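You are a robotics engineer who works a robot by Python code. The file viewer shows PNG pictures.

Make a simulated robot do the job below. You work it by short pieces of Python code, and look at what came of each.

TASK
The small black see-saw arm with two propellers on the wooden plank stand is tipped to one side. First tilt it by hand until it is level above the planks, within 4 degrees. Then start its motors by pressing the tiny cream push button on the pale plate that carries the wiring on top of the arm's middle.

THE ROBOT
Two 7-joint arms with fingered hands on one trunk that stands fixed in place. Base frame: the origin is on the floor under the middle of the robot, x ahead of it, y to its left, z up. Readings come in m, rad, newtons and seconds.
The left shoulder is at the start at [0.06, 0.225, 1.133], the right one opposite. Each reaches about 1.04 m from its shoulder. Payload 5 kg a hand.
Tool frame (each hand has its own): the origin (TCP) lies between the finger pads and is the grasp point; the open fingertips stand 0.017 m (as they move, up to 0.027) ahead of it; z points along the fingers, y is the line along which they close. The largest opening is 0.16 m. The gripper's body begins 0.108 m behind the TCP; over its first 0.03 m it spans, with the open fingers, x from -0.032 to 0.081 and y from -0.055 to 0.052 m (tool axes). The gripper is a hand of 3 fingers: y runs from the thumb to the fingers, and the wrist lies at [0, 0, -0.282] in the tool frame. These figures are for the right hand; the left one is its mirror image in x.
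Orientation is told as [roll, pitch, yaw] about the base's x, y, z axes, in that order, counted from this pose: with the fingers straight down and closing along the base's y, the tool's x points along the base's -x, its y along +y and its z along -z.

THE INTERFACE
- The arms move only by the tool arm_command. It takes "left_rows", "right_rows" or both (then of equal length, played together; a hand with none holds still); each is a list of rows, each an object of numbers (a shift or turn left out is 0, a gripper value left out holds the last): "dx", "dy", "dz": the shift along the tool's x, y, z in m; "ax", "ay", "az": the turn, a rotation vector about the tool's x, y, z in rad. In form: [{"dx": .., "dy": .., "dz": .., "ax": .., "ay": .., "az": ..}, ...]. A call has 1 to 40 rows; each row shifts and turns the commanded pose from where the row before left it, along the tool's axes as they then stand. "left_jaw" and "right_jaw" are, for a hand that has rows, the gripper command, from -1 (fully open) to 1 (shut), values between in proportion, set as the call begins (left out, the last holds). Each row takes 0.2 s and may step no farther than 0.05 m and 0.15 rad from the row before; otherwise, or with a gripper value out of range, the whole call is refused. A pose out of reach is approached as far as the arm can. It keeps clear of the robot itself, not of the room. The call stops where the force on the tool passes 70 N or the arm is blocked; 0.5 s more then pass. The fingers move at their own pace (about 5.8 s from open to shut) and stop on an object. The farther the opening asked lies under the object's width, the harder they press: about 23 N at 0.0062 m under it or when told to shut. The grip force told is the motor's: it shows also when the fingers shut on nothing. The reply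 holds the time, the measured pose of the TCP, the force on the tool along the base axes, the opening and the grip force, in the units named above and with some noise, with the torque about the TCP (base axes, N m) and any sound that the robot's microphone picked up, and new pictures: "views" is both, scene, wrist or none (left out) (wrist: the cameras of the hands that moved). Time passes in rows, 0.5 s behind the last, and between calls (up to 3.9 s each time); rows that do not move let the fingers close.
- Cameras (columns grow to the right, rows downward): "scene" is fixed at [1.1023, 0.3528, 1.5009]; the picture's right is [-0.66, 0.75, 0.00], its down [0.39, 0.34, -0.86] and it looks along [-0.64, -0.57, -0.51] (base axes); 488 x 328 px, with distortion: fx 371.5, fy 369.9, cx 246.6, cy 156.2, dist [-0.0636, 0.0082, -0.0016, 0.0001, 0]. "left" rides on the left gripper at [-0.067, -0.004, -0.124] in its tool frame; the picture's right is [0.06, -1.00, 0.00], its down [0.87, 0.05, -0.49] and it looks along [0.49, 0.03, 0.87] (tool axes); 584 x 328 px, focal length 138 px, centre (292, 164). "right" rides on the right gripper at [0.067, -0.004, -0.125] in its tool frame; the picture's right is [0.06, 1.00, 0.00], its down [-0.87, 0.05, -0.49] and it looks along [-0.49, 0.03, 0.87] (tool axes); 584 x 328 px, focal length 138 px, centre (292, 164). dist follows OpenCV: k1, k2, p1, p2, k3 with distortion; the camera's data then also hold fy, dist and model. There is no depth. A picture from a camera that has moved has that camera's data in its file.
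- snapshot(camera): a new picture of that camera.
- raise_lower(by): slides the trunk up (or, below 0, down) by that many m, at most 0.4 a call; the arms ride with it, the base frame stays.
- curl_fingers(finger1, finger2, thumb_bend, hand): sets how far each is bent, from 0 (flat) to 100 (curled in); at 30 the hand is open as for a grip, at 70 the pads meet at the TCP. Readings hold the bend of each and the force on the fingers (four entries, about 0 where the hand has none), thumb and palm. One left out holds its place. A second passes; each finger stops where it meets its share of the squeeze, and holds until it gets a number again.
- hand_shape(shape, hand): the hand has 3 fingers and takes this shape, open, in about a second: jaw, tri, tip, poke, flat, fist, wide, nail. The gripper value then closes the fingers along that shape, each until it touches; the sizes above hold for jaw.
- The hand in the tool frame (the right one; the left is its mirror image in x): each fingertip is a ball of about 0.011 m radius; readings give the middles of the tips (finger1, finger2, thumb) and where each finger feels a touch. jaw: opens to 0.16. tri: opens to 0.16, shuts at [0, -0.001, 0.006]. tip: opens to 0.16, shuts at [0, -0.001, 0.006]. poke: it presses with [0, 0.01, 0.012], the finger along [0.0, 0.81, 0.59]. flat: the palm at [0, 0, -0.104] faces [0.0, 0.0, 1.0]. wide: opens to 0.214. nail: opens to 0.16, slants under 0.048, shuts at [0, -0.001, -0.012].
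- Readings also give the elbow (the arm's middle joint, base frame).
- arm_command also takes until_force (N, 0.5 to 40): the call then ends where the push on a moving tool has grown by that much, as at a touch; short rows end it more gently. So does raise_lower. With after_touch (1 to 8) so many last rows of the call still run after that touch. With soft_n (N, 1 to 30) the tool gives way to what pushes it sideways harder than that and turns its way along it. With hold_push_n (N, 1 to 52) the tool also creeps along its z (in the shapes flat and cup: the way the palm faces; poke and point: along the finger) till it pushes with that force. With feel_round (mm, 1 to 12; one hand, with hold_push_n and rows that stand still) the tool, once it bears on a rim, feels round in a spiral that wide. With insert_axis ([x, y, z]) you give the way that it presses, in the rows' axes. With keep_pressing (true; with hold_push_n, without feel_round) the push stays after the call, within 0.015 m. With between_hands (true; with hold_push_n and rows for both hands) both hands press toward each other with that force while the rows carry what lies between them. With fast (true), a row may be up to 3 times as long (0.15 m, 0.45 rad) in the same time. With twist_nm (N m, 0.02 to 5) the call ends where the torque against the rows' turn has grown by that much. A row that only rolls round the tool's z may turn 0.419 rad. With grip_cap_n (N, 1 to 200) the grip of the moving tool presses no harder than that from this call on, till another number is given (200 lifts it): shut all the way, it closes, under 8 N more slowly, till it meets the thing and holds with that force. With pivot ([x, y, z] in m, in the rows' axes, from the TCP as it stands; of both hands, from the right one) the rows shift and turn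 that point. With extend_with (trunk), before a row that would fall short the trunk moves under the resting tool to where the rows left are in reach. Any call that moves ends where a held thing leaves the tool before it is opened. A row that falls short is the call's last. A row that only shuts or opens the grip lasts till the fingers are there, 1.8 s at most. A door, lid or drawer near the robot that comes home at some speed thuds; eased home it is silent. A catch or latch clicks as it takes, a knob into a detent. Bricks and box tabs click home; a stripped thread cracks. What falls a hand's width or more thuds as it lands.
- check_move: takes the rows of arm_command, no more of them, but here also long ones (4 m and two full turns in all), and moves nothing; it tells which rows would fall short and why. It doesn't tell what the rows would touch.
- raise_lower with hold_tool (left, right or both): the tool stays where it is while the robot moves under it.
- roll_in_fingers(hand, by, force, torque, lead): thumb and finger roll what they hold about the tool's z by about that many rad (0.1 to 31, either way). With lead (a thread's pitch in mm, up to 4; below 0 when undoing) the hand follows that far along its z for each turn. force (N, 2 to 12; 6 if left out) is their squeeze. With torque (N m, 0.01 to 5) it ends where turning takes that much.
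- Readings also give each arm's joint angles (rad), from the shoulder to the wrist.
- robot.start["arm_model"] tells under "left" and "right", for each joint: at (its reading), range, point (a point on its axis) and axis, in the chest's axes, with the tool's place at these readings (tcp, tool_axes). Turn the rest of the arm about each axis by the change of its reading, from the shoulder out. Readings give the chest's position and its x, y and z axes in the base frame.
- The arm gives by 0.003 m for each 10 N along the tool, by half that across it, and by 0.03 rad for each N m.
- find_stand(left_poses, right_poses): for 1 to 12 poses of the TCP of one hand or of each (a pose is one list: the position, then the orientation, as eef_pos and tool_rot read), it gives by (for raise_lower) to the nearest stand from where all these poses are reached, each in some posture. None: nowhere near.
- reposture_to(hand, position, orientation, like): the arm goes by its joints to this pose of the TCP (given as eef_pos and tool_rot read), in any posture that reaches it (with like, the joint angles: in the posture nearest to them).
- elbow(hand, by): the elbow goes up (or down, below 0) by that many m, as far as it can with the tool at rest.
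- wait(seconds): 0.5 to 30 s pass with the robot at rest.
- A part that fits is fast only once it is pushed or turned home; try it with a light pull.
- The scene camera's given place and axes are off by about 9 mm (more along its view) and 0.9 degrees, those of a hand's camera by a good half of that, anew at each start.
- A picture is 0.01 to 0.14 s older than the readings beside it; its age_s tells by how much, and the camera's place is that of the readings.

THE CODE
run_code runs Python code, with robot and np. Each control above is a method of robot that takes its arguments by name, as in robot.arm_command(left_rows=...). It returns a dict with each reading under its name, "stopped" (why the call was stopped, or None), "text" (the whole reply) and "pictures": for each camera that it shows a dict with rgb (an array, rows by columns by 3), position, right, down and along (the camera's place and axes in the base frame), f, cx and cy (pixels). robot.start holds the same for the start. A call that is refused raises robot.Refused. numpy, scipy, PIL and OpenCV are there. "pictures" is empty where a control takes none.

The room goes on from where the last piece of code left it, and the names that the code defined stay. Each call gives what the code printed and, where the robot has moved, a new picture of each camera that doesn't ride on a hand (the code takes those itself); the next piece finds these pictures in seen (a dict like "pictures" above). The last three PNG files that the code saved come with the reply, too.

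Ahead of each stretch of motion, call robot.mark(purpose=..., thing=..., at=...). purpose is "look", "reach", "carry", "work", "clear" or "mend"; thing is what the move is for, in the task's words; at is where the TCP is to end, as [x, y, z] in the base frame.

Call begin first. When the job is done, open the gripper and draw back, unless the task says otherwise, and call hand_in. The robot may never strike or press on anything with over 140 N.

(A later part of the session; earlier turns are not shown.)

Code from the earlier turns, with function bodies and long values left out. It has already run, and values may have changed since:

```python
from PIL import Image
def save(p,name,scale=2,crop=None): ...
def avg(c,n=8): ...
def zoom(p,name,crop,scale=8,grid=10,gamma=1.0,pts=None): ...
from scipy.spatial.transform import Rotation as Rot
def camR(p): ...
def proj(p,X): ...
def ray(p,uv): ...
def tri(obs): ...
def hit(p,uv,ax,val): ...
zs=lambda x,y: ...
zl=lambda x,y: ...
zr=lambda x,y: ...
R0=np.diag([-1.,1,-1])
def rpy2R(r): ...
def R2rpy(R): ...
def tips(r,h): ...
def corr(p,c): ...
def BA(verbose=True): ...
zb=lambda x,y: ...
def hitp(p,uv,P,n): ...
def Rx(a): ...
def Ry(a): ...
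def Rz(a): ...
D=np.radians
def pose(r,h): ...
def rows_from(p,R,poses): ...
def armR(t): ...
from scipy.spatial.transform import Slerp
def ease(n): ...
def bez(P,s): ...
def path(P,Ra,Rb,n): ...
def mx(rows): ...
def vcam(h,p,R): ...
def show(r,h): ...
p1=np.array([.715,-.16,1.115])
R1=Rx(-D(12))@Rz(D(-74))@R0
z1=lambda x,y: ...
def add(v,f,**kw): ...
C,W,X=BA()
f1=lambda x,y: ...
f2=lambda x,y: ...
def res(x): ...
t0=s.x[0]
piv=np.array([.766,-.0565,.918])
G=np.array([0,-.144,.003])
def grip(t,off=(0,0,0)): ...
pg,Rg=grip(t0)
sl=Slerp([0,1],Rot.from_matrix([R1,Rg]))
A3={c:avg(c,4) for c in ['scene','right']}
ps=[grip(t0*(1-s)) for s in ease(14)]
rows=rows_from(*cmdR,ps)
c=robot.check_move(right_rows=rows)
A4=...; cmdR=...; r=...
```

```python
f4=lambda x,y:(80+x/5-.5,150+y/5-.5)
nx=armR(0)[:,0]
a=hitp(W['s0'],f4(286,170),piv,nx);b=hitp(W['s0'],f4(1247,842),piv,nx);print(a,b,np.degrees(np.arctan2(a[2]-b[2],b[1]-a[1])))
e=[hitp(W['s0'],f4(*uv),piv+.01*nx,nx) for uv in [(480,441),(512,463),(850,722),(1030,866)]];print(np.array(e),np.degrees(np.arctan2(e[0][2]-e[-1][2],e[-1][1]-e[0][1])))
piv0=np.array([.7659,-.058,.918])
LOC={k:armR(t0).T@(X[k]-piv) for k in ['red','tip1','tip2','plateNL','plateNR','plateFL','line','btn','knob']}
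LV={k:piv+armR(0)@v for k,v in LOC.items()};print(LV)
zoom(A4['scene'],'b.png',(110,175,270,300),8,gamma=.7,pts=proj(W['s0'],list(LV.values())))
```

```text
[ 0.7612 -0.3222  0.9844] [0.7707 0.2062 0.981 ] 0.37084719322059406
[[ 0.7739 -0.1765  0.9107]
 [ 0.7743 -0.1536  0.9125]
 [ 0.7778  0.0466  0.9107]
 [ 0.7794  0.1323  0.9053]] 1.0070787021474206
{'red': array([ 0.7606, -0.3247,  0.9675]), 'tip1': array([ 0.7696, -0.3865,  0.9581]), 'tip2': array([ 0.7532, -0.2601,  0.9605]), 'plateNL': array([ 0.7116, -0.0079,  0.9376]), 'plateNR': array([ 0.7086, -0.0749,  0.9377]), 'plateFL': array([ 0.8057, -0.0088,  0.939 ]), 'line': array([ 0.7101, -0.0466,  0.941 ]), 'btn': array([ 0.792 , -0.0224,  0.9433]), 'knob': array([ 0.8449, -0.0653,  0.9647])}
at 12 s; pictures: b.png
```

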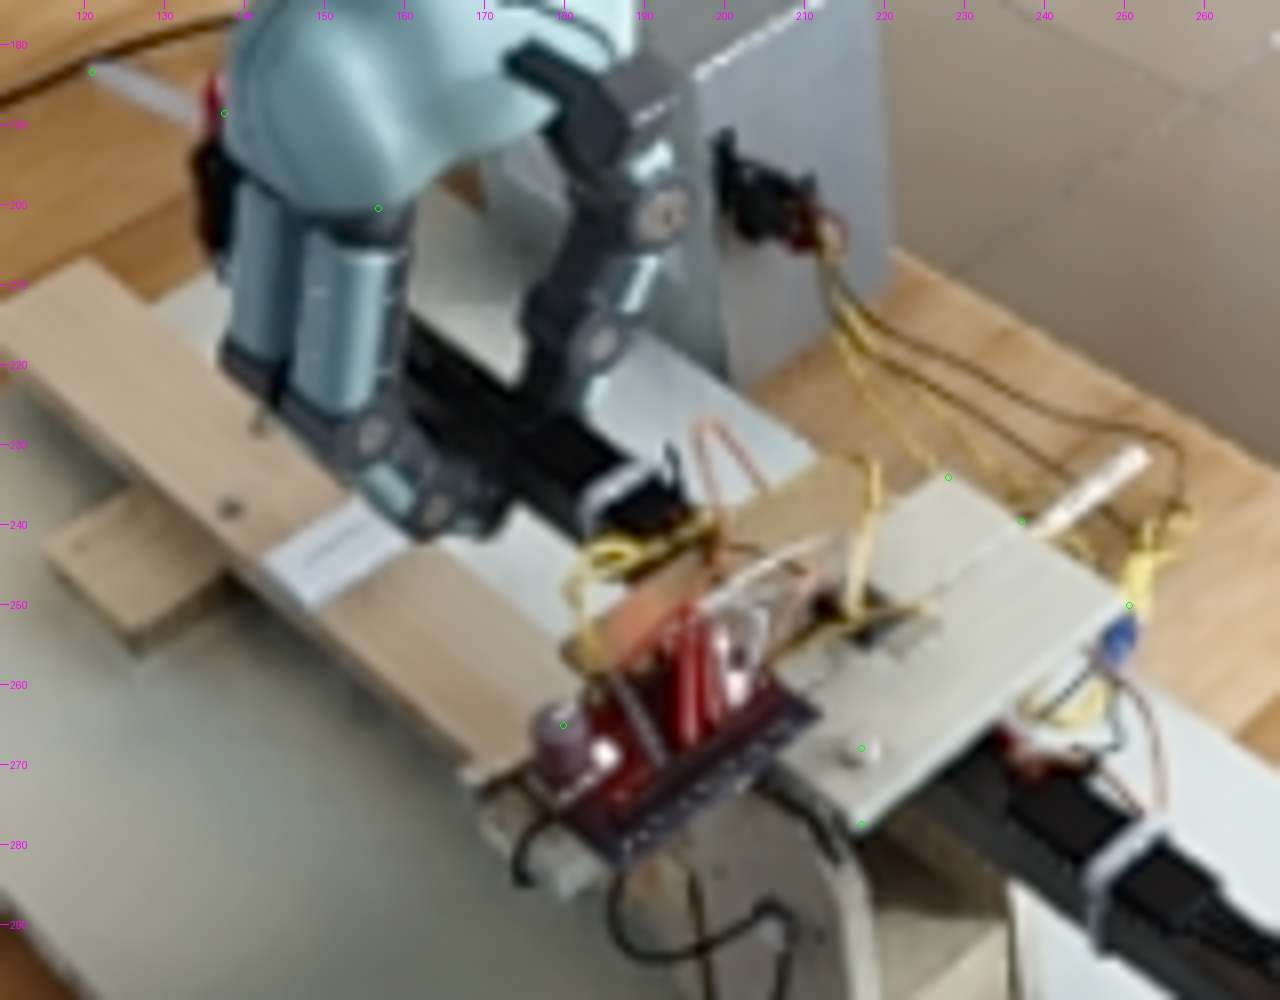

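```python
o=tri([(W['r1'],z1(855,-5)),(W['s0'],zb(752,521))]);print(o,piv+armR(0)@armR(t0).T@(o[0]-piv))
robot.mark(purpose='reach',thing='tiny cream push button',at=[.792,-.022,.96])
r=robot.hand_shape(shape='poke',hand='left');show(r,'left');show(r,'right');S5=r
A5={c:avg(c,4) for c in ['scene','left']}
zoom(A5['scene'],'a.png',(290,0,470,120),6,gamma=.6,pts=proj(W['s0'],tips(r,'left')))
save(A5['left'],'b.png',2)
```

```text
(array([ 0.7682, -0.0018,  0.9557]), [array([0.1, 1. ]), array([ 0.5, -0. ])]) [ 0.7678 -0.0208  0.9741]
13.3 stopped None
{'eef_pos': [0.522, 0.1041, 1.2877], 'tool_rot': [0.0, 0.001, 0.0], 'force': [0.8, -0.2, 0.4], 'ft_torque': [0.0, 0.03, 0.02], 'opening': 0.0, 'finger_force': 0.1, 'shape': 'poke', 'bend': [71.0, 71.0, 100.0], 'finger forces': [0.1, 0.0, 0.0, 0.0, 0.0, 0.0], 'fingertips': [[-0.0149, 0.0223, -0.0193], [0.0151, 0.0223, -0.0199], [0.0001, 0.0269, -0.0176]], 'joint angles': [-0.499, 0.356, 0.028, 1.311, -0.99, 2.028, 1.422], 'elbow': [0.2153, 0.268, 1.5039]}
13.3 stopped None
{'eef_pos': [0.7628, -0.1986, 0.9217], 'tool_rot': [0.0, -0.002, -1.586], 'force': [-2.6, 2.3, 0.1], 'ft_torque': [0.0, 0.0, -0.03], 'opening': 0.0167, 'finger_force': 10.0, 'shape': 'jaw', 'bend': [65.0, 65.0, 67.0], 'finger forces': [3.9, 3.7, 0.0, 0.0, 9.5, 0.0], 'fingertips': [[0.0143, 0.0191, 0.0057], [-0.0148, 0.02, 0.0056], [0.0, -0.0179, 0.0057]], 'touch': [[0.0148, 0.0119, 0.0058], [-0.0146, 0.0122, 0.0067], [-0.0006, -0.0086, 0.0043]], 'joint angles': [-0.108, 1.045, -0.091, 0.956, -0.693, 1.395, -0.199], 'elbow': [0.4226, -0.2484, 1.3004]}
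at 13 s; pictures: scene, a.png, b.png
```

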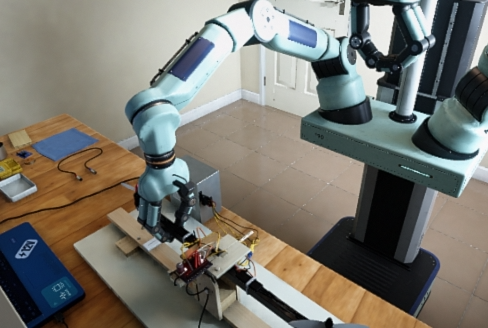

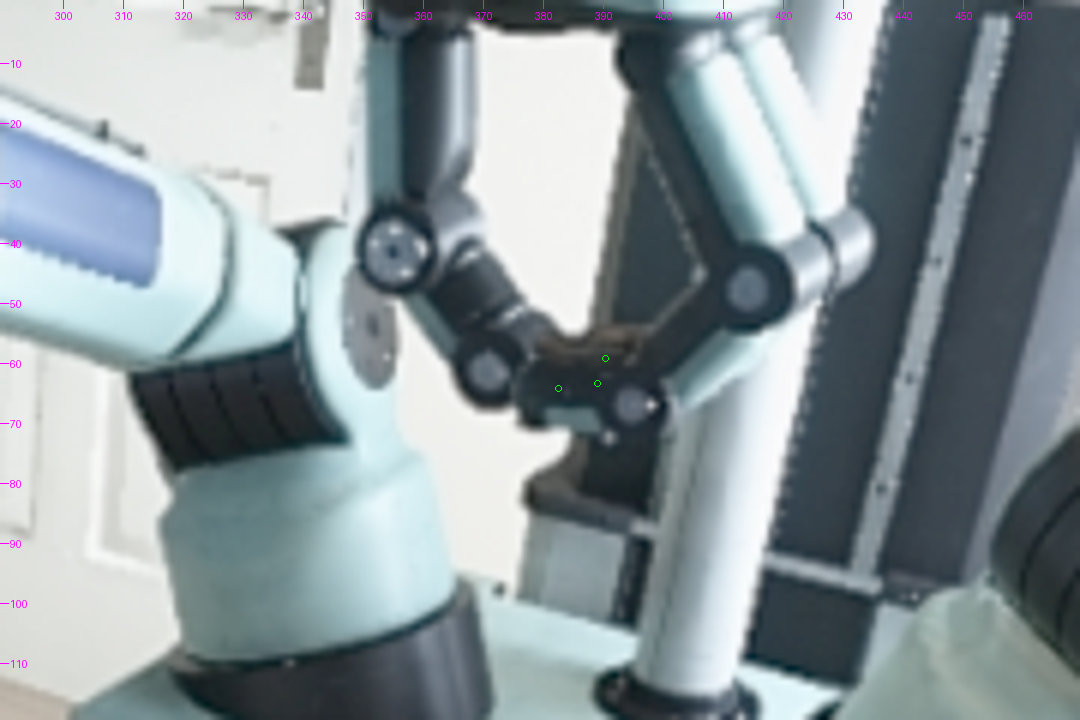

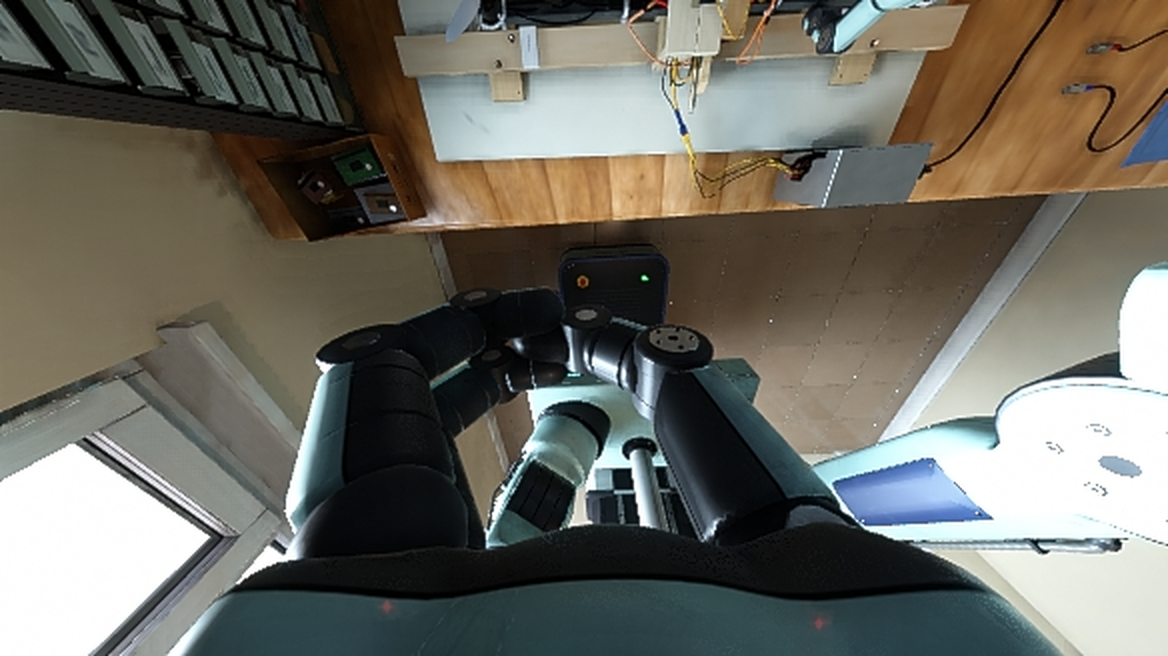

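```python
print(S5['text'])
r=robot.wait(seconds=1.0);show(r,'left');print(r['right_mean force'] if 'right_mean force' in r else r['right_force'])
```

```text
time_s: 13.3
left_eef_pos: [0.522, 0.1041, 1.2877]
left_tool_rot: [0.0, 0.001, 0.0]
left_force: [0.8, -0.2, 0.4]
left_ft_torque: [0.0, 0.03, 0.02]
left_opening: 0.0
left_finger_force: 0.1
left_shape: poke
left_bend: [71.0, 71.0, 100.0]
left_finger forces: [0.1, 0.0, 0.0, 0.0, 0.0, 0.0]
left_fingertips: [[-0.0149, 0.0223, -0.0193], [0.0151, 0.0223, -0.0199], [0.0001, 0.0269, -0.0176]]
left_joint angles: [-0.499, 0.356, 0.028, 1.311, -0.99, 2.028, 1.422]
left_elbow: [0.2153, 0.268, 1.5039]
right_eef_pos: [0.7628, -0.1986, 0.9217]
right_tool_rot: [0.0, -0.002, -1.586]
right_force: [-2.6, 2.3, 0.1]
right_ft_torque: [0.0, 0.0, -0.03]
right_opening: 0.0167
right_finger_force: 10.0
right_shape: jaw
right_bend: [65.0, 65.0, 67.0]
right_finger forces: [3.9, 3.7, 0.0, 0.0, 9.5, 0.0]
right_fingertips: [[0.0143, 0.0191, 0.0057], [-0.0148, 0.02, 0.0056], [0.0, -0.0179, 0.0057]]
right_touch: [[0.0148, 0.0119, 0.0058], [-0.0146, 0.0122, 0.0067], [-0.0006, -0.0086, 0.0043]]
right_joint angles: [-0.108, 1.045, -0.091, 0.956, -0.693, 1.395, -0.199]
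right_elbow: [0.4226, -0.2484, 1.3004]
trunk travel left (down, up): [-0.521, 0.069]
chest position: [-0.0004, -0.0014, 1.1328]
chest axes: [[1.0, 0.0001, 0.0], [-0.0001, 1.0, -0.0001], [0.0, 0.0001, 1.0]]
14.3 stopped None
{'eef_pos': [0.5219, 0.1041, 1.2877], 'tool_rot': [0.0, 0.001, 0.0], 'force': [-0.4, -0.6, -0.5], 'mean force': [-0.08, -0.11, -0.12], 'ft_torque': [0.01, 0.03, 0.02], 'opening': 0.0, 'finger_force': 0.1, 'shape': 'poke', 'bend': [71.0, 71.0, 100.0], 'finger forces': [0.0, 0.0, 0.0, 0.0, 0.1, 0.1], 'fingertips': [[-0.0156, 0.0241, -0.0225], [0.0147, 0.0235, -0.0223], [0.0004, 0.0276, -0.0211]], 'joint angles': [-0.499, 0.356, 0.028, 1.312, -0.99, 2.028, 1.422], 'elbow': [0.2153, 0.268, 1.5039]}
[-1.67, 2.06, 0.36]
at 14 s; pictures: scene
```

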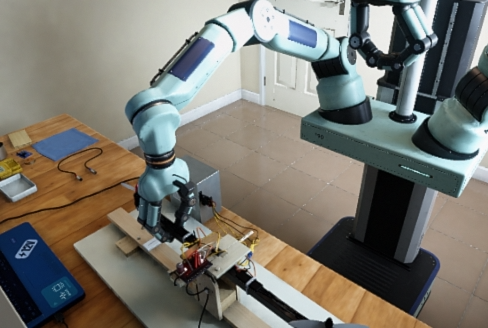

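```python
btn=LV['btn'].copy()
pL,RL=pose(r,'left')
for yaw,lean in ((75,20),(60,20),(90,20)):
    Rp=Rx(-D(lean))@Rz(D(yaw))@R0;th=np.array([0,-.072,.005])
    ps=[(btn+[0,0,.011+h]-Rp@th,Rp) for h in(.06,.0,-.006)]
    c=robot.check_move(left_rows=rows_from(pL,RL,ps));print(yaw,lean,c['text'])
    p=ps[1][0];print('wrist',p+Rp@[0,0,-.282],'cam',p+Rp@[-.081,0,-.108],proj(vcam('left',*ps[0]),btn),proj(vcam('left',*ps[1]),[btn,btn+[0,0,.011]]))
```

```text
75 20 every row is in reach
left fingertips at the last pose, as now bent (base frame): [[0.703, 0.024, 0.961], [0.696, -0.004, 0.971], [0.696, 0.01, 0.964]]
wrist [0.7225 0.0933 1.2177] cam [0.7435 0.1073 1.0274] [[337.7517 118.0212]] [[355.8501 146.9086]
 [360.2551 153.9395]]
60 20 every row is in reach
left fingertips at the last pose, as now bent (base frame): [[0.717, 0.044, 0.954], [0.702, 0.02, 0.963], [0.706, 0.033, 0.956]]
wrist [0.7297 0.1096 1.2117] cam [0.7702 0.116  1.0242] [[333.3128 120.1048]] [[354.9508 147.2782]
 [360.2551 153.9395]]
90 20 every row is in reach
left fingertips at the last pose, as now bent (base frame): [[0.696, 0.001, 0.969], [0.696, -0.028, 0.98], [0.692, -0.014, 0.973]]
wrist [0.72   0.0758 1.224 ] cam [0.72   0.0924 1.0328] [[342.4353 117.1003]] [[356.7757 146.7465]
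 [360.2551 153.9395]]
at 14 s; pictures: scene
```

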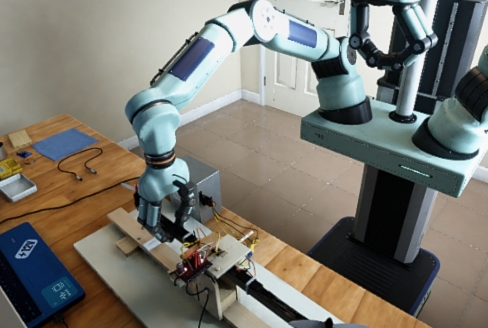

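```python
r=robot.curl_fingers(thumb_bend=40,hand='left');show(r,'left');S6=r
A6={c:avg(c,4) for c in ['scene','left']}
zoom(A6['scene'],'a.png',(290,0,470,120),6,gamma=.6,pts=proj(W['s0'],tips(r,'left')))
zoom(A6['left'],'b.png',(160,110,450,220),5,gamma=.6,pts=proj(corr(A6['left'],C['left']),tips(r,'left')))
Rp=Ry(D(7))@Rx(-D(20))@Rz(D(78))@R0;th=np.array([0,-.072,.005])
ph=btn+[0,.008,.011+.045]-Rp@th
rows=rows_from(pL,RL,path([pL,ph+[-.02,.04,.15],ph],RL,Rp,16));print(mx(rows),ph)
print(robot.check_move(left_rows=rows)['text'])
```

```text
15.7 stopped None
{'eef_pos': [0.5219, 0.1041, 1.2877], 'tool_rot': [0.0, 0.001, 0.0], 'force': [-0.2, -0.2, -0.7], 'mean force': [0.18, -0.12, 0.08], 'ft_torque': [0.02, -0.01, -0.01], 'opening': 0.0009, 'finger_force': 0.0, 'shape': 'fingers', 'bend': [73.0, 73.0, 98.0], 'finger forces': [0.0, 0.1, 0.0, 0.0, 0.0, 0.0], 'fingertips': [[-0.0144, 0.0209, -0.0254], [0.0146, 0.0213, -0.0252], [-0.0007, 0.0245, -0.0225]], 'joint angles': [-0.499, 0.356, 0.028, 1.312, -0.99, 2.028, 1.422], 'elbow': [0.2153, 0.268, 1.5039]}
(np.float64(0.036085483320786045), np.float64(0.13882618827785742)) [0.7221 0.0014 1.0075]
every row is in reach
left fingertips at the last pose, as now bent (base frame): [[0.707, 0.027, 1.026], [0.702, -0.001, 1.037], [0.7, 0.013, 1.03]]
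at 16 s; pictures: scene, a.png, b.png
```

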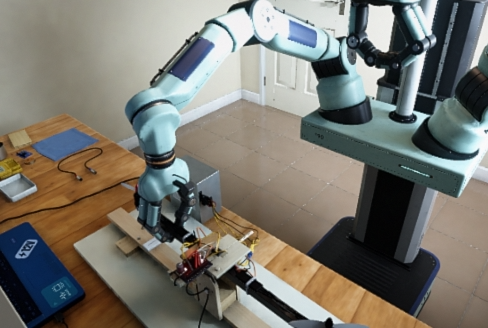

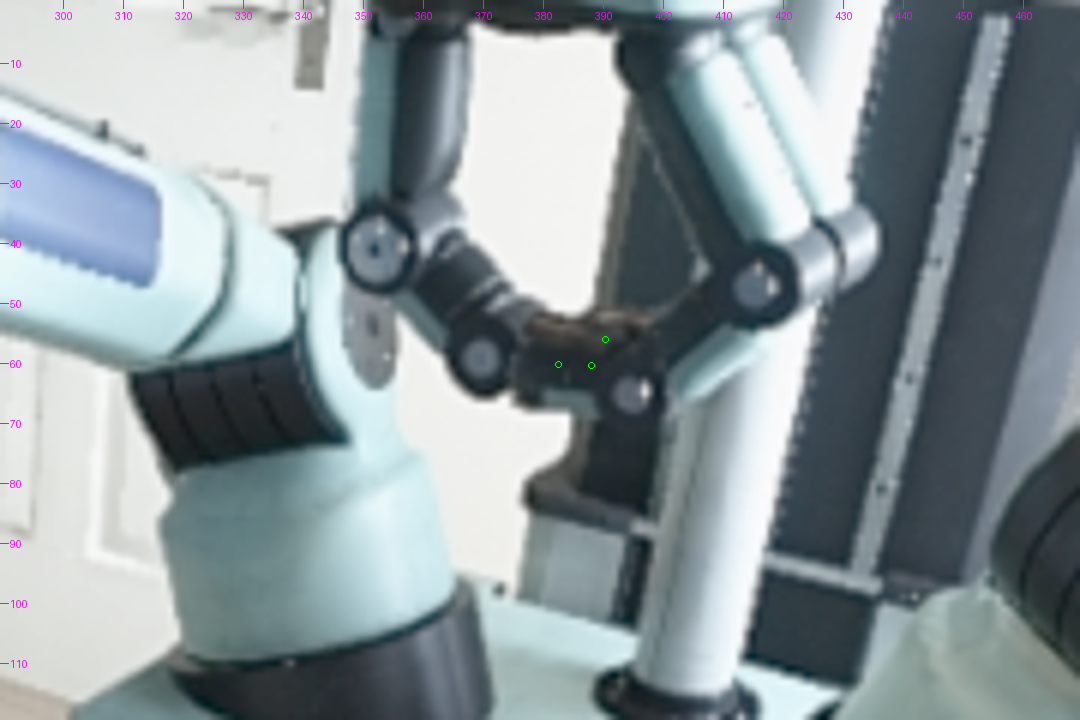

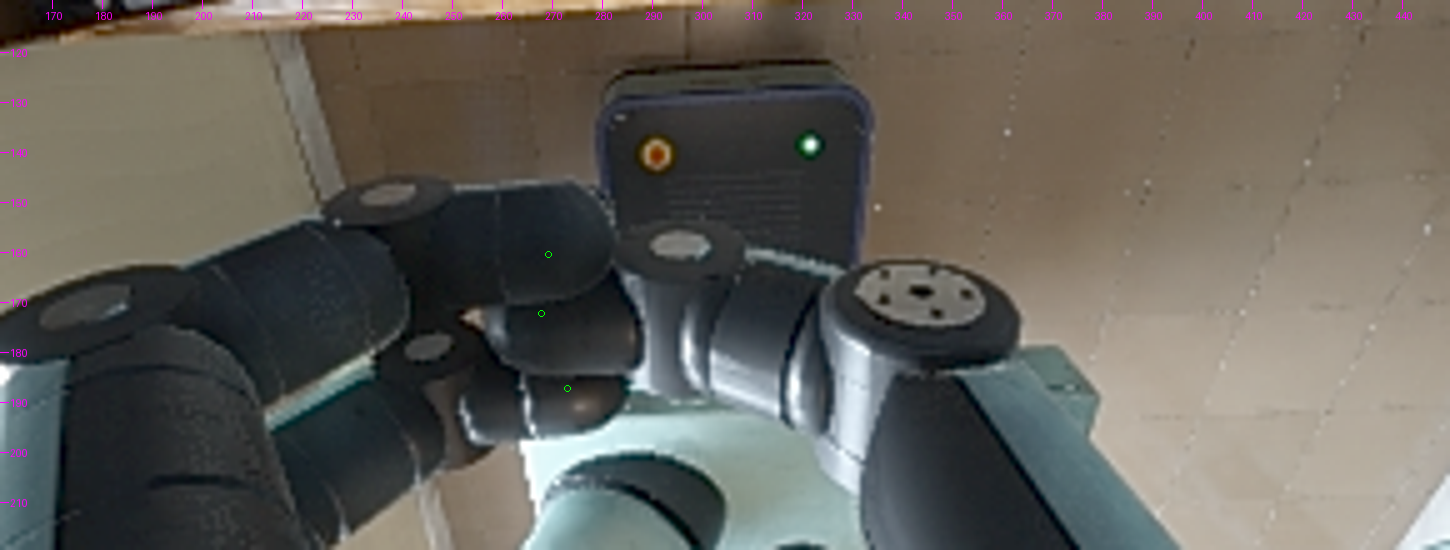

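```python
robot.mark(purpose='mend',thing='left hand, thumb caught between the fingers',at=pL.tolist())
r=robot.hand_shape(shape='jaw',hand='left');show(r,'left');S7=r
A7={c:avg(c,4) for c in ['scene','left']}
zoom(A7['left'],'b.png',(160,110,450,220),5,gamma=.6,pts=proj(corr(A7['left'],C['left']),tips(r,'left')))
```

```text
16.6 stopped None
{'eef_pos': [0.5219, 0.1041, 1.2877], 'tool_rot': [0.0, 0.001, 0.0], 'force': [0.5, 0.2, -0.3], 'ft_torque': [-0.03, 0.0, 0.01], 'opening': 0.16, 'finger_force': 0.0, 'shape': 'jaw', 'bend': [29.0, 29.0, 23.0], 'finger forces': [0.1, 0.0, 0.1, 0.0, 0.1, 0.1], 'fingertips': [[-0.0158, 0.0913, 0.0065], [0.0148, 0.0911, 0.0068], [0.0003, -0.0854, 0.0093]], 'joint angles': [-0.499, 0.356, 0.028, 1.312, -0.99, 2.028, 1.422], 'elbow': [0.2153, 0.268, 1.5039]}
at 17 s; pictures: scene, b.png
```

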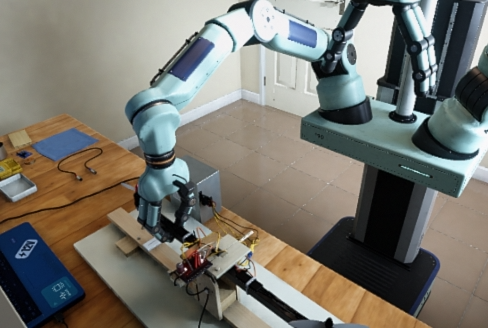

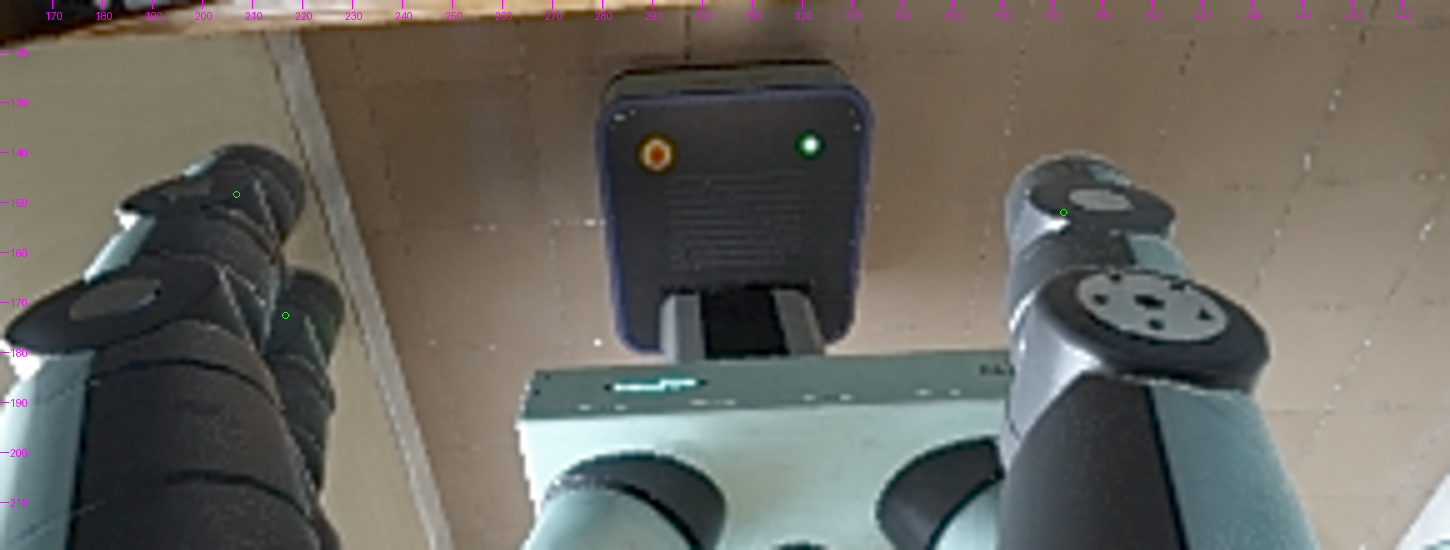

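```python
Rp=Ry(D(12))@Rx(-D(18))@Rz(D(80))@R0;th=np.array([0,-.0915,.005])
ph=btn+[0,.004,.011+.035]-Rp@th
rows=rows_from(pL,RL,path([pL,ph+[-.01,.04,.15],ph],RL,Rp,17));print(mx(rows),ph)
c=robot.check_move(left_rows=rows+rows_from(ph,Rp,[(ph-[0,0,.045],Rp)]));print(c['text'])
if 'every row is in reach' in c['text']:
    robot.mark(purpose='reach',thing='tiny cream push button',at=ph.tolist())
    r=robot.arm_command(left_rows=rows,left_jaw=-1.0);show(r,'left');show(r,'right');cmdL=(ph,Rp);S8=r
    print(tips(r,'left'),R2rpy(Rp))
    A8={c:avg(c) for c in ['scene','left']}
    save(A8['left'],'a.png',2)
    zoom(A8['left'],'b.png',(240,50,430,200),7,gamma=.8,pts=proj(corr(A8['left'],C['left']),list(LV.values())+list(tips(r,'left'))))
    zoom(A8['scene'],'c.png',(160,190,280,300),9,gamma=.7,pts=proj(W['s0'],[btn]+list(tips(r,'left'))))
```

```text
(np.float64(0.033102236811850025), np.float64(0.13557495797879376)) [ 0.7039 -0.0017  1.0079]
every row is in reach
left fingertips at the last pose, as now bent (base frame): [[0.616, 0.025, 0.965], [0.613, -0.004, 0.975], [0.786, -0.019, 0.942]]
20.5 stopped None
{'eef_pos': [0.7054, -0.0011, 1.0081], 'tool_rot': [0.159, 0.341, 1.456], 'force': [-0.1, -0.3, -0.2], 'ft_torque': [0.02, 0.0, -0.01], 'opening': 0.16, 'finger_force': 0.1, 'shape': 'jaw', 'bend': [30.0, 30.0, 30.0], 'finger forces': [0.0, 0.0, 0.1, 0.0, 0.0, 0.1], 'fingertips': [[-0.0153, 0.0902, 0.0076], [0.0148, 0.0895, 0.0071], [-0.0008, -0.0924, 0.0054]], 'joint angles': [-0.283, 1.091, -0.091, 0.789, -0.447, 1.763, 2.7], 'elbow': [0.4198, 0.1837, 1.3068], "joints allow a turn about the tool's z of": [5.934, -0.349]}
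20.5 stopped None
{'eef_pos': [0.763, -0.1987, 0.9217], 'tool_rot': [0.0, -0.004, -1.588], 'force': [-1.7, 2.7, 0.9], 'ft_torque': [0.03, 0.05, -0.03], 'opening': 0.0161, 'finger_force': 9.3, 'shape': 'jaw', 'bend': [65.0, 65.0, 67.0], 'finger forces': [4.0, 3.8, 0.0, 0.1, 9.7, 0.1], 'fingertips': [[0.0143, 0.0191, 0.0057], [-0.0148, 0.02, 0.0056], [0.0, -0.0179, 0.0057]], 'touch': [[0.0156, 0.0117, 0.006], [-0.015, 0.0113, 0.0059], [-0.0004, -0.0088, 0.0052]], 'joint angles': [-0.108, 1.045, -0.091, 0.955, -0.693, 1.396, -0.199], 'elbow': [0.4226, -0.2484, 1.3004]}
[[ 0.6176  0.0258  1.0094]
 [ 0.6152 -0.0023  1.0198]
 [ 0.7945 -0.0173  0.989 ]] [0.1622 0.3403 1.4575]
at 20 s; pictures: scene, a.png, b.png, c.png
```

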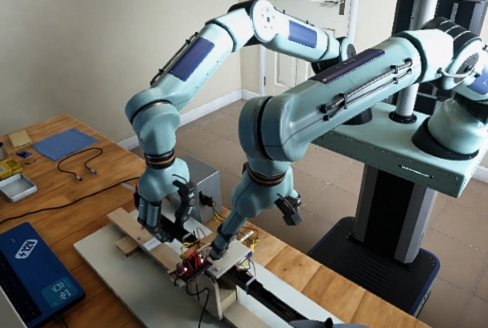

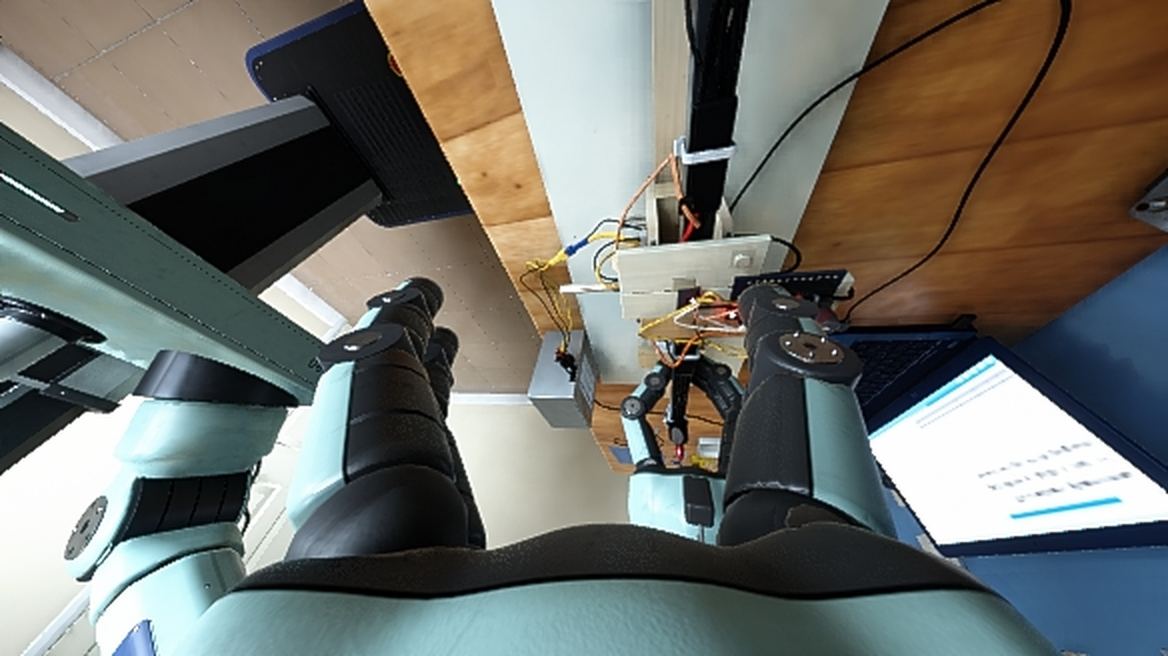

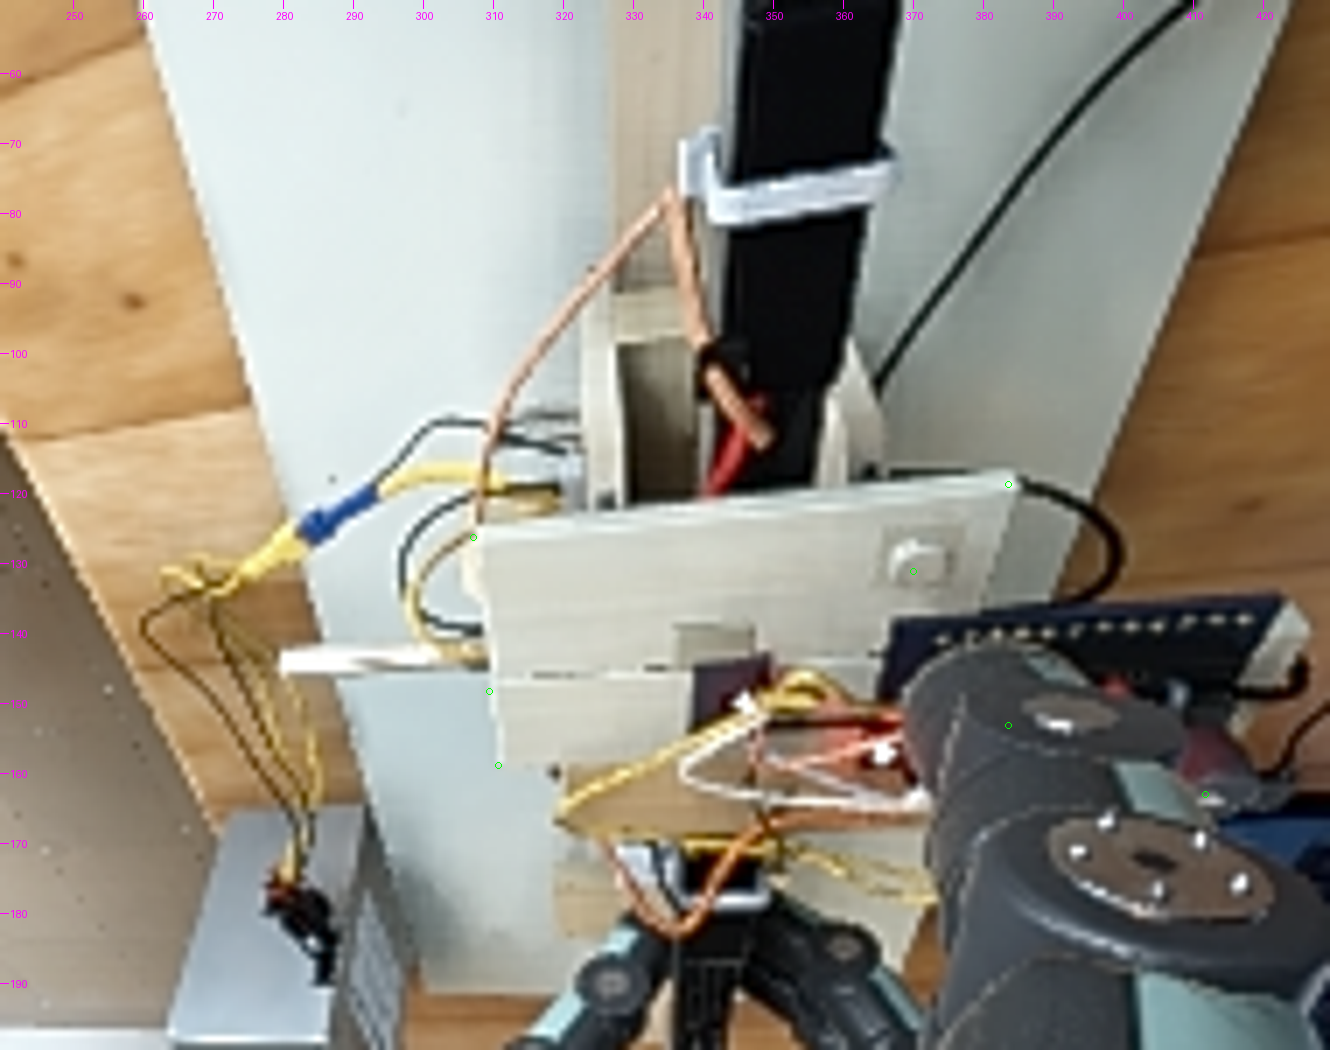

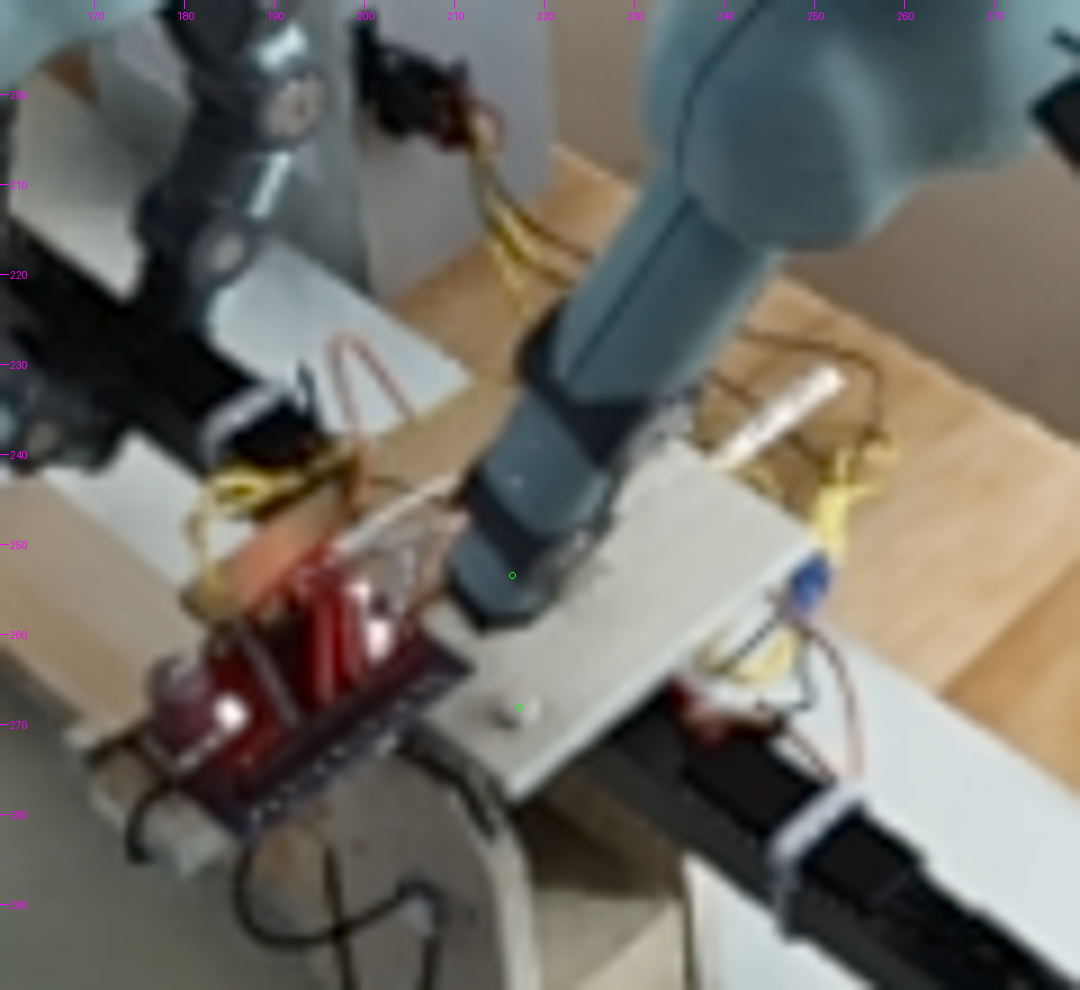

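```python
sh=np.array([-.0005,-.0042,0])
ps=[(ph+sh*min(1,(i+1)/5)-[0,0,.005*(i+1)],Rp) for i in range(6)]
ps+=[(ph+sh-[0,0,.032+.0013*i],Rp) for i in range(11)]
robot.mark(purpose='work',thing='tiny cream push button',at=(ph+sh-[0,0,.038]).tolist())
r=robot.arm_command(left_rows=rows_from(*cmdL,ps),until_force=5,views='both');S9=r
print(r['text']);print(tips(r,'left'))
A9={c:avg(c,1) for c in ['scene','left','right']}
zoom(A9['left'],'a.png',(240,70,430,250),5,gamma=.8)
zoom(A9['scene'],'b.png',(100,170,380,328),5,gamma=.7)
save(A9['right'],'c.png',2)
```

```text
time_s: 23.6
left_eef_pos: [0.7048, -0.0066, 0.9749]
left_tool_rot: [0.148, 0.343, 1.454]
left_force: [-0.8, -0.1, 1.7]
left_ft_torque: [-0.04, -0.12, -0.01]
left_opening: 0.159
left_finger_force: 0.0
left_shape: jaw
left_bend: [30.0, 30.0, 31.0]
left_finger forces: [0.1, 0.0, 0.0, 0.0, 1.3, 0.0]
left_fingertips: [[-0.0153, 0.0902, 0.0076], [0.0148, 0.0895, 0.0071], [-0.0008, -0.0918, 0.0039]]
left_touch: [-, -, [-0.0039, -0.0945, 0.0145]]
left_joint angles: [-0.272, 1.105, -0.087, 0.855, -0.396, 1.644, 2.738]
left_elbow: [0.4239, 0.1828, 1.3025]
right_eef_pos: [0.7628, -0.1987, 0.9221]
right_tool_rot: [0.002, -0.004, -1.588]
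right_force: [0.9, 1.6, 1.1]
right_ft_torque: [0.02, 0.03, -0.03]
right_opening: 0.0161
right_finger_force: 10.5
right_shape: jaw
right_bend: [65.0, 65.0, 67.0]
right_finger forces: [4.4, 4.2, 0.0, 0.0, 9.0, 0.0]
right_fingertips: [[0.0143, 0.0191, 0.0057], [-0.0148, 0.02, 0.0056], [0.0, -0.0179, 0.0057]]
right_touch: [[0.0151, 0.0121, 0.006], [-0.0148, 0.0116, 0.0063], [-0.0005, -0.0076, 0.0045]]
right_joint angles: [-0.11, 1.045, -0.093, 0.956, -0.695, 1.396, -0.199]
right_elbow: [0.4226, -0.2484, 1.3004]
left joints allow a turn about the tool's z of: [5.934, -1.396]
trunk travel left (down, up): [-0.521, 0.069]
chest position: [0.0003, 0.0001, 1.1317]
chest axes: [[1.0, -0.0001, 0.0], [0.0001, 1.0, -0.0001], [0.0, 0.0001, 1.0]]
heard: click
stopped in row 13 (left hand): the force on the tool changed by as much as was asked; the commanded pose now lies on the row's line, as far along as the tool got
[[ 0.617   0.0202  0.9752]
 [ 0.6145 -0.0079  0.9857]
 [ 0.7938 -0.0222  0.9582]]
at 24 s; pictures: scene, a.png, b.png, c.png
```

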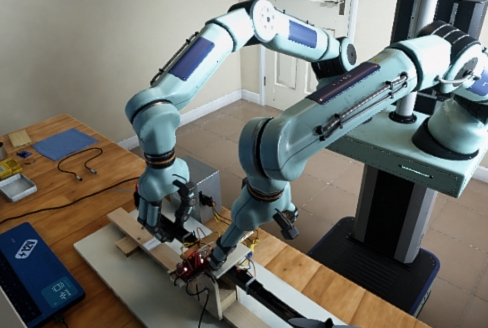

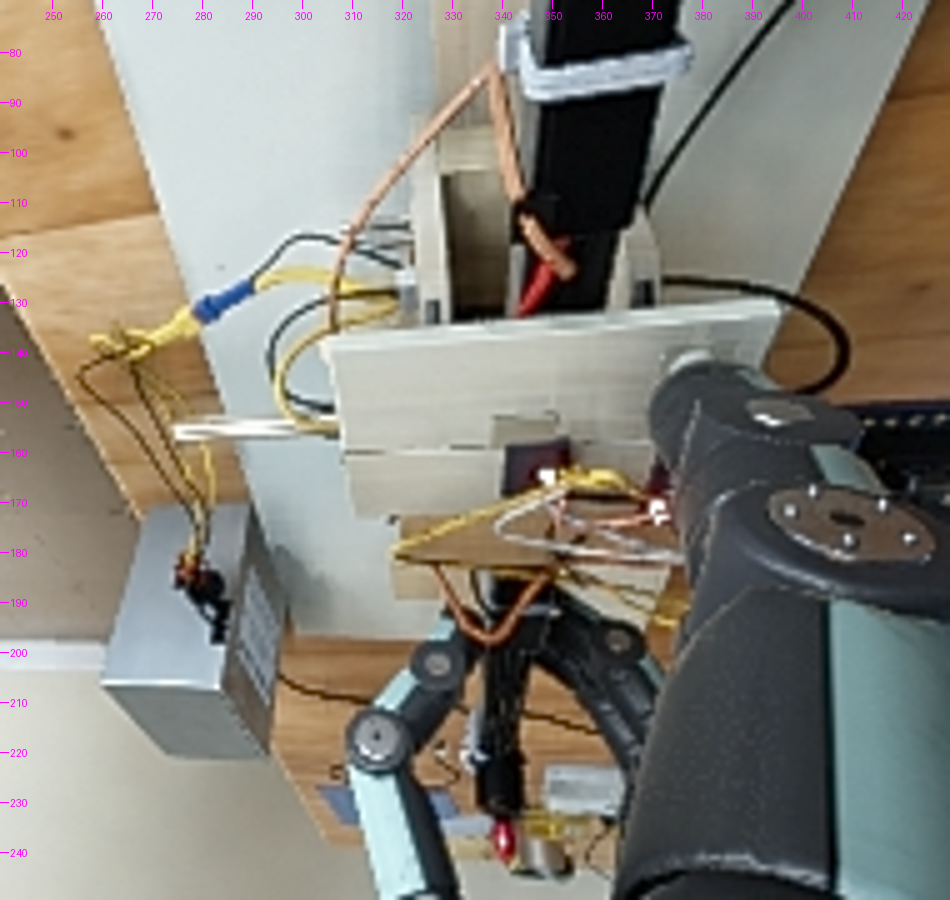

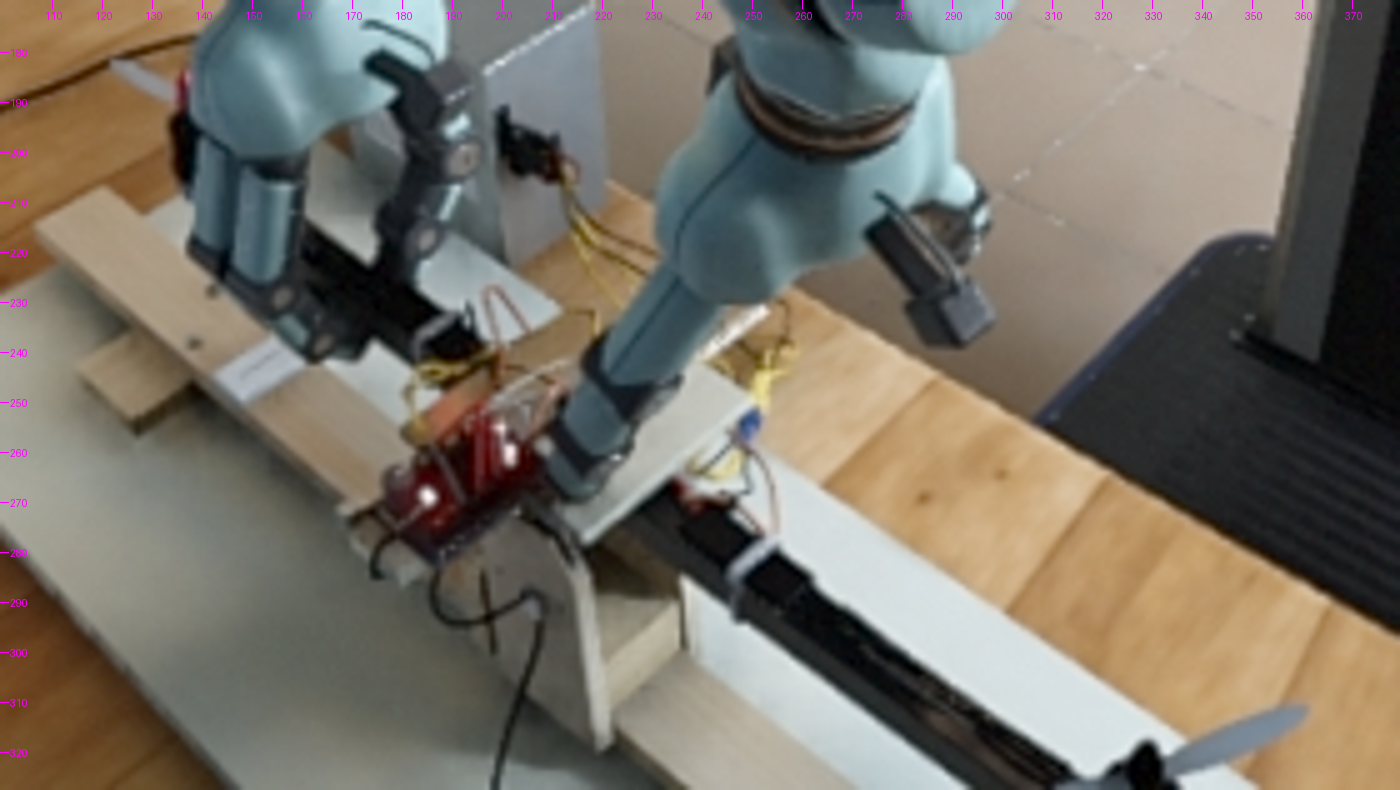

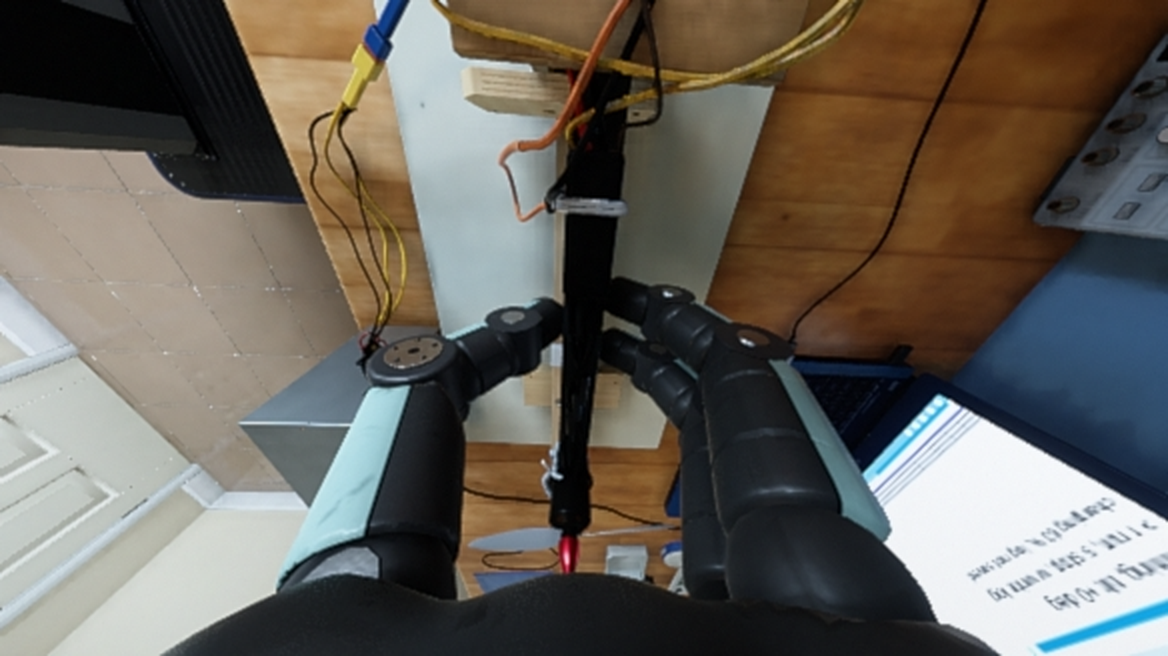

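```python
p,R=pose(S9,'left');pe=np.array([.58,.07,1.18]);Re=Rx(-D(8))@Rz(D(70))@R0
rows=rows_from(p,R,path([p,p+[0,.015,.08],p+[-.03,.04,.17],pe],R,Re,11));print(mx(rows))
c=robot.check_move(left_rows=rows);print(c['text'])
if 'every row is in reach' in c['text']:
    robot.mark(purpose='clear',thing='tiny cream push button',at=pe.tolist())
    r=robot.arm_command(left_rows=rows);S10=r;print(r['text'])
    B={c:avg(c,1) for c in ['scene','right']}
    zoom(B['scene'],'b.png',(100,170,380,328),5,gamma=.7)
    Image.fromarray(B['right']['rgb']).crop((420,180,584,328)).resize((984,888),Image.BICUBIC).rotate(165).save('c.png')
```

```text
(np.float64(0.037156775508235276), np.float64(0.04857366712081077))
every row is in reach
left fingertips at the last pose, as now bent (base frame): [[0.502, 0.113, 1.168], [0.492, 0.085, 1.172], [0.668, 0.038, 1.178]]
time_s: 28.2
left_eef_pos: [0.5808, 0.0701, 1.1806]
left_tool_rot: [-0.038, 0.132, 1.217]
left_force: [0.2, -0.4, 0.2]
left_ft_torque: [0.01, 0.03, 0.01]
left_opening: 0.1597
left_finger_force: 0.1
left_shape: jaw
left_bend: [30.0, 30.0, 30.0]
left_finger forces: [0.1, 0.0, 0.0, 0.0, 0.0, 0.1]
left_fingertips: [[-0.0153, 0.0902, 0.0076], [0.0148, 0.0895, 0.0071], [-0.0002, -0.0937, 0.0046]]
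left_joint angles: [-0.503, 0.485, -0.154, 1.398, -0.609, 1.614, 2.709]
left_elbow: [0.2564, 0.2423, 1.4843]
right_eef_pos: [0.7628, -0.1986, 0.9221]
right_tool_rot: [0.0, -0.004, -1.588]
right_force: [-0.6, 0.2, 0.0]
right_ft_torque: [0.02, 0.0, -0.02]
right_opening: 0.0161
right_finger_force: 9.8
right_shape: jaw
right_bend: [65.0, 65.0, 67.0]
right_finger forces: [4.3, 4.2, 0.0, 0.0, 9.2, 0.0]
right_fingertips: [[0.0143, 0.0191, 0.0057], [-0.0148, 0.02, 0.0056], [0.0, -0.0179, 0.0057]]
right_touch: [[0.0145, 0.0119, 0.0064], [-0.0154, 0.0121, 0.0061], [0.0004, -0.0085, 0.005]]
right_joint angles: [-0.11, 1.045, -0.093, 0.956, -0.695, 1.396, -0.199]
right_elbow: [0.4226, -0.2484, 1.3004]
left joints allow a turn about the tool's z of: [5.934, -0.349]
trunk travel left (down, up): [-0.521, 0.069]
chest position: [0.0003, -0.0, 1.1317]
chest axes: [[1.0, 0.0, 0.0], [0.0, 1.0, 0.0], [0.0, 0.0, 1.0]]
at 28 s; pictures: scene, b.png, c.png
```

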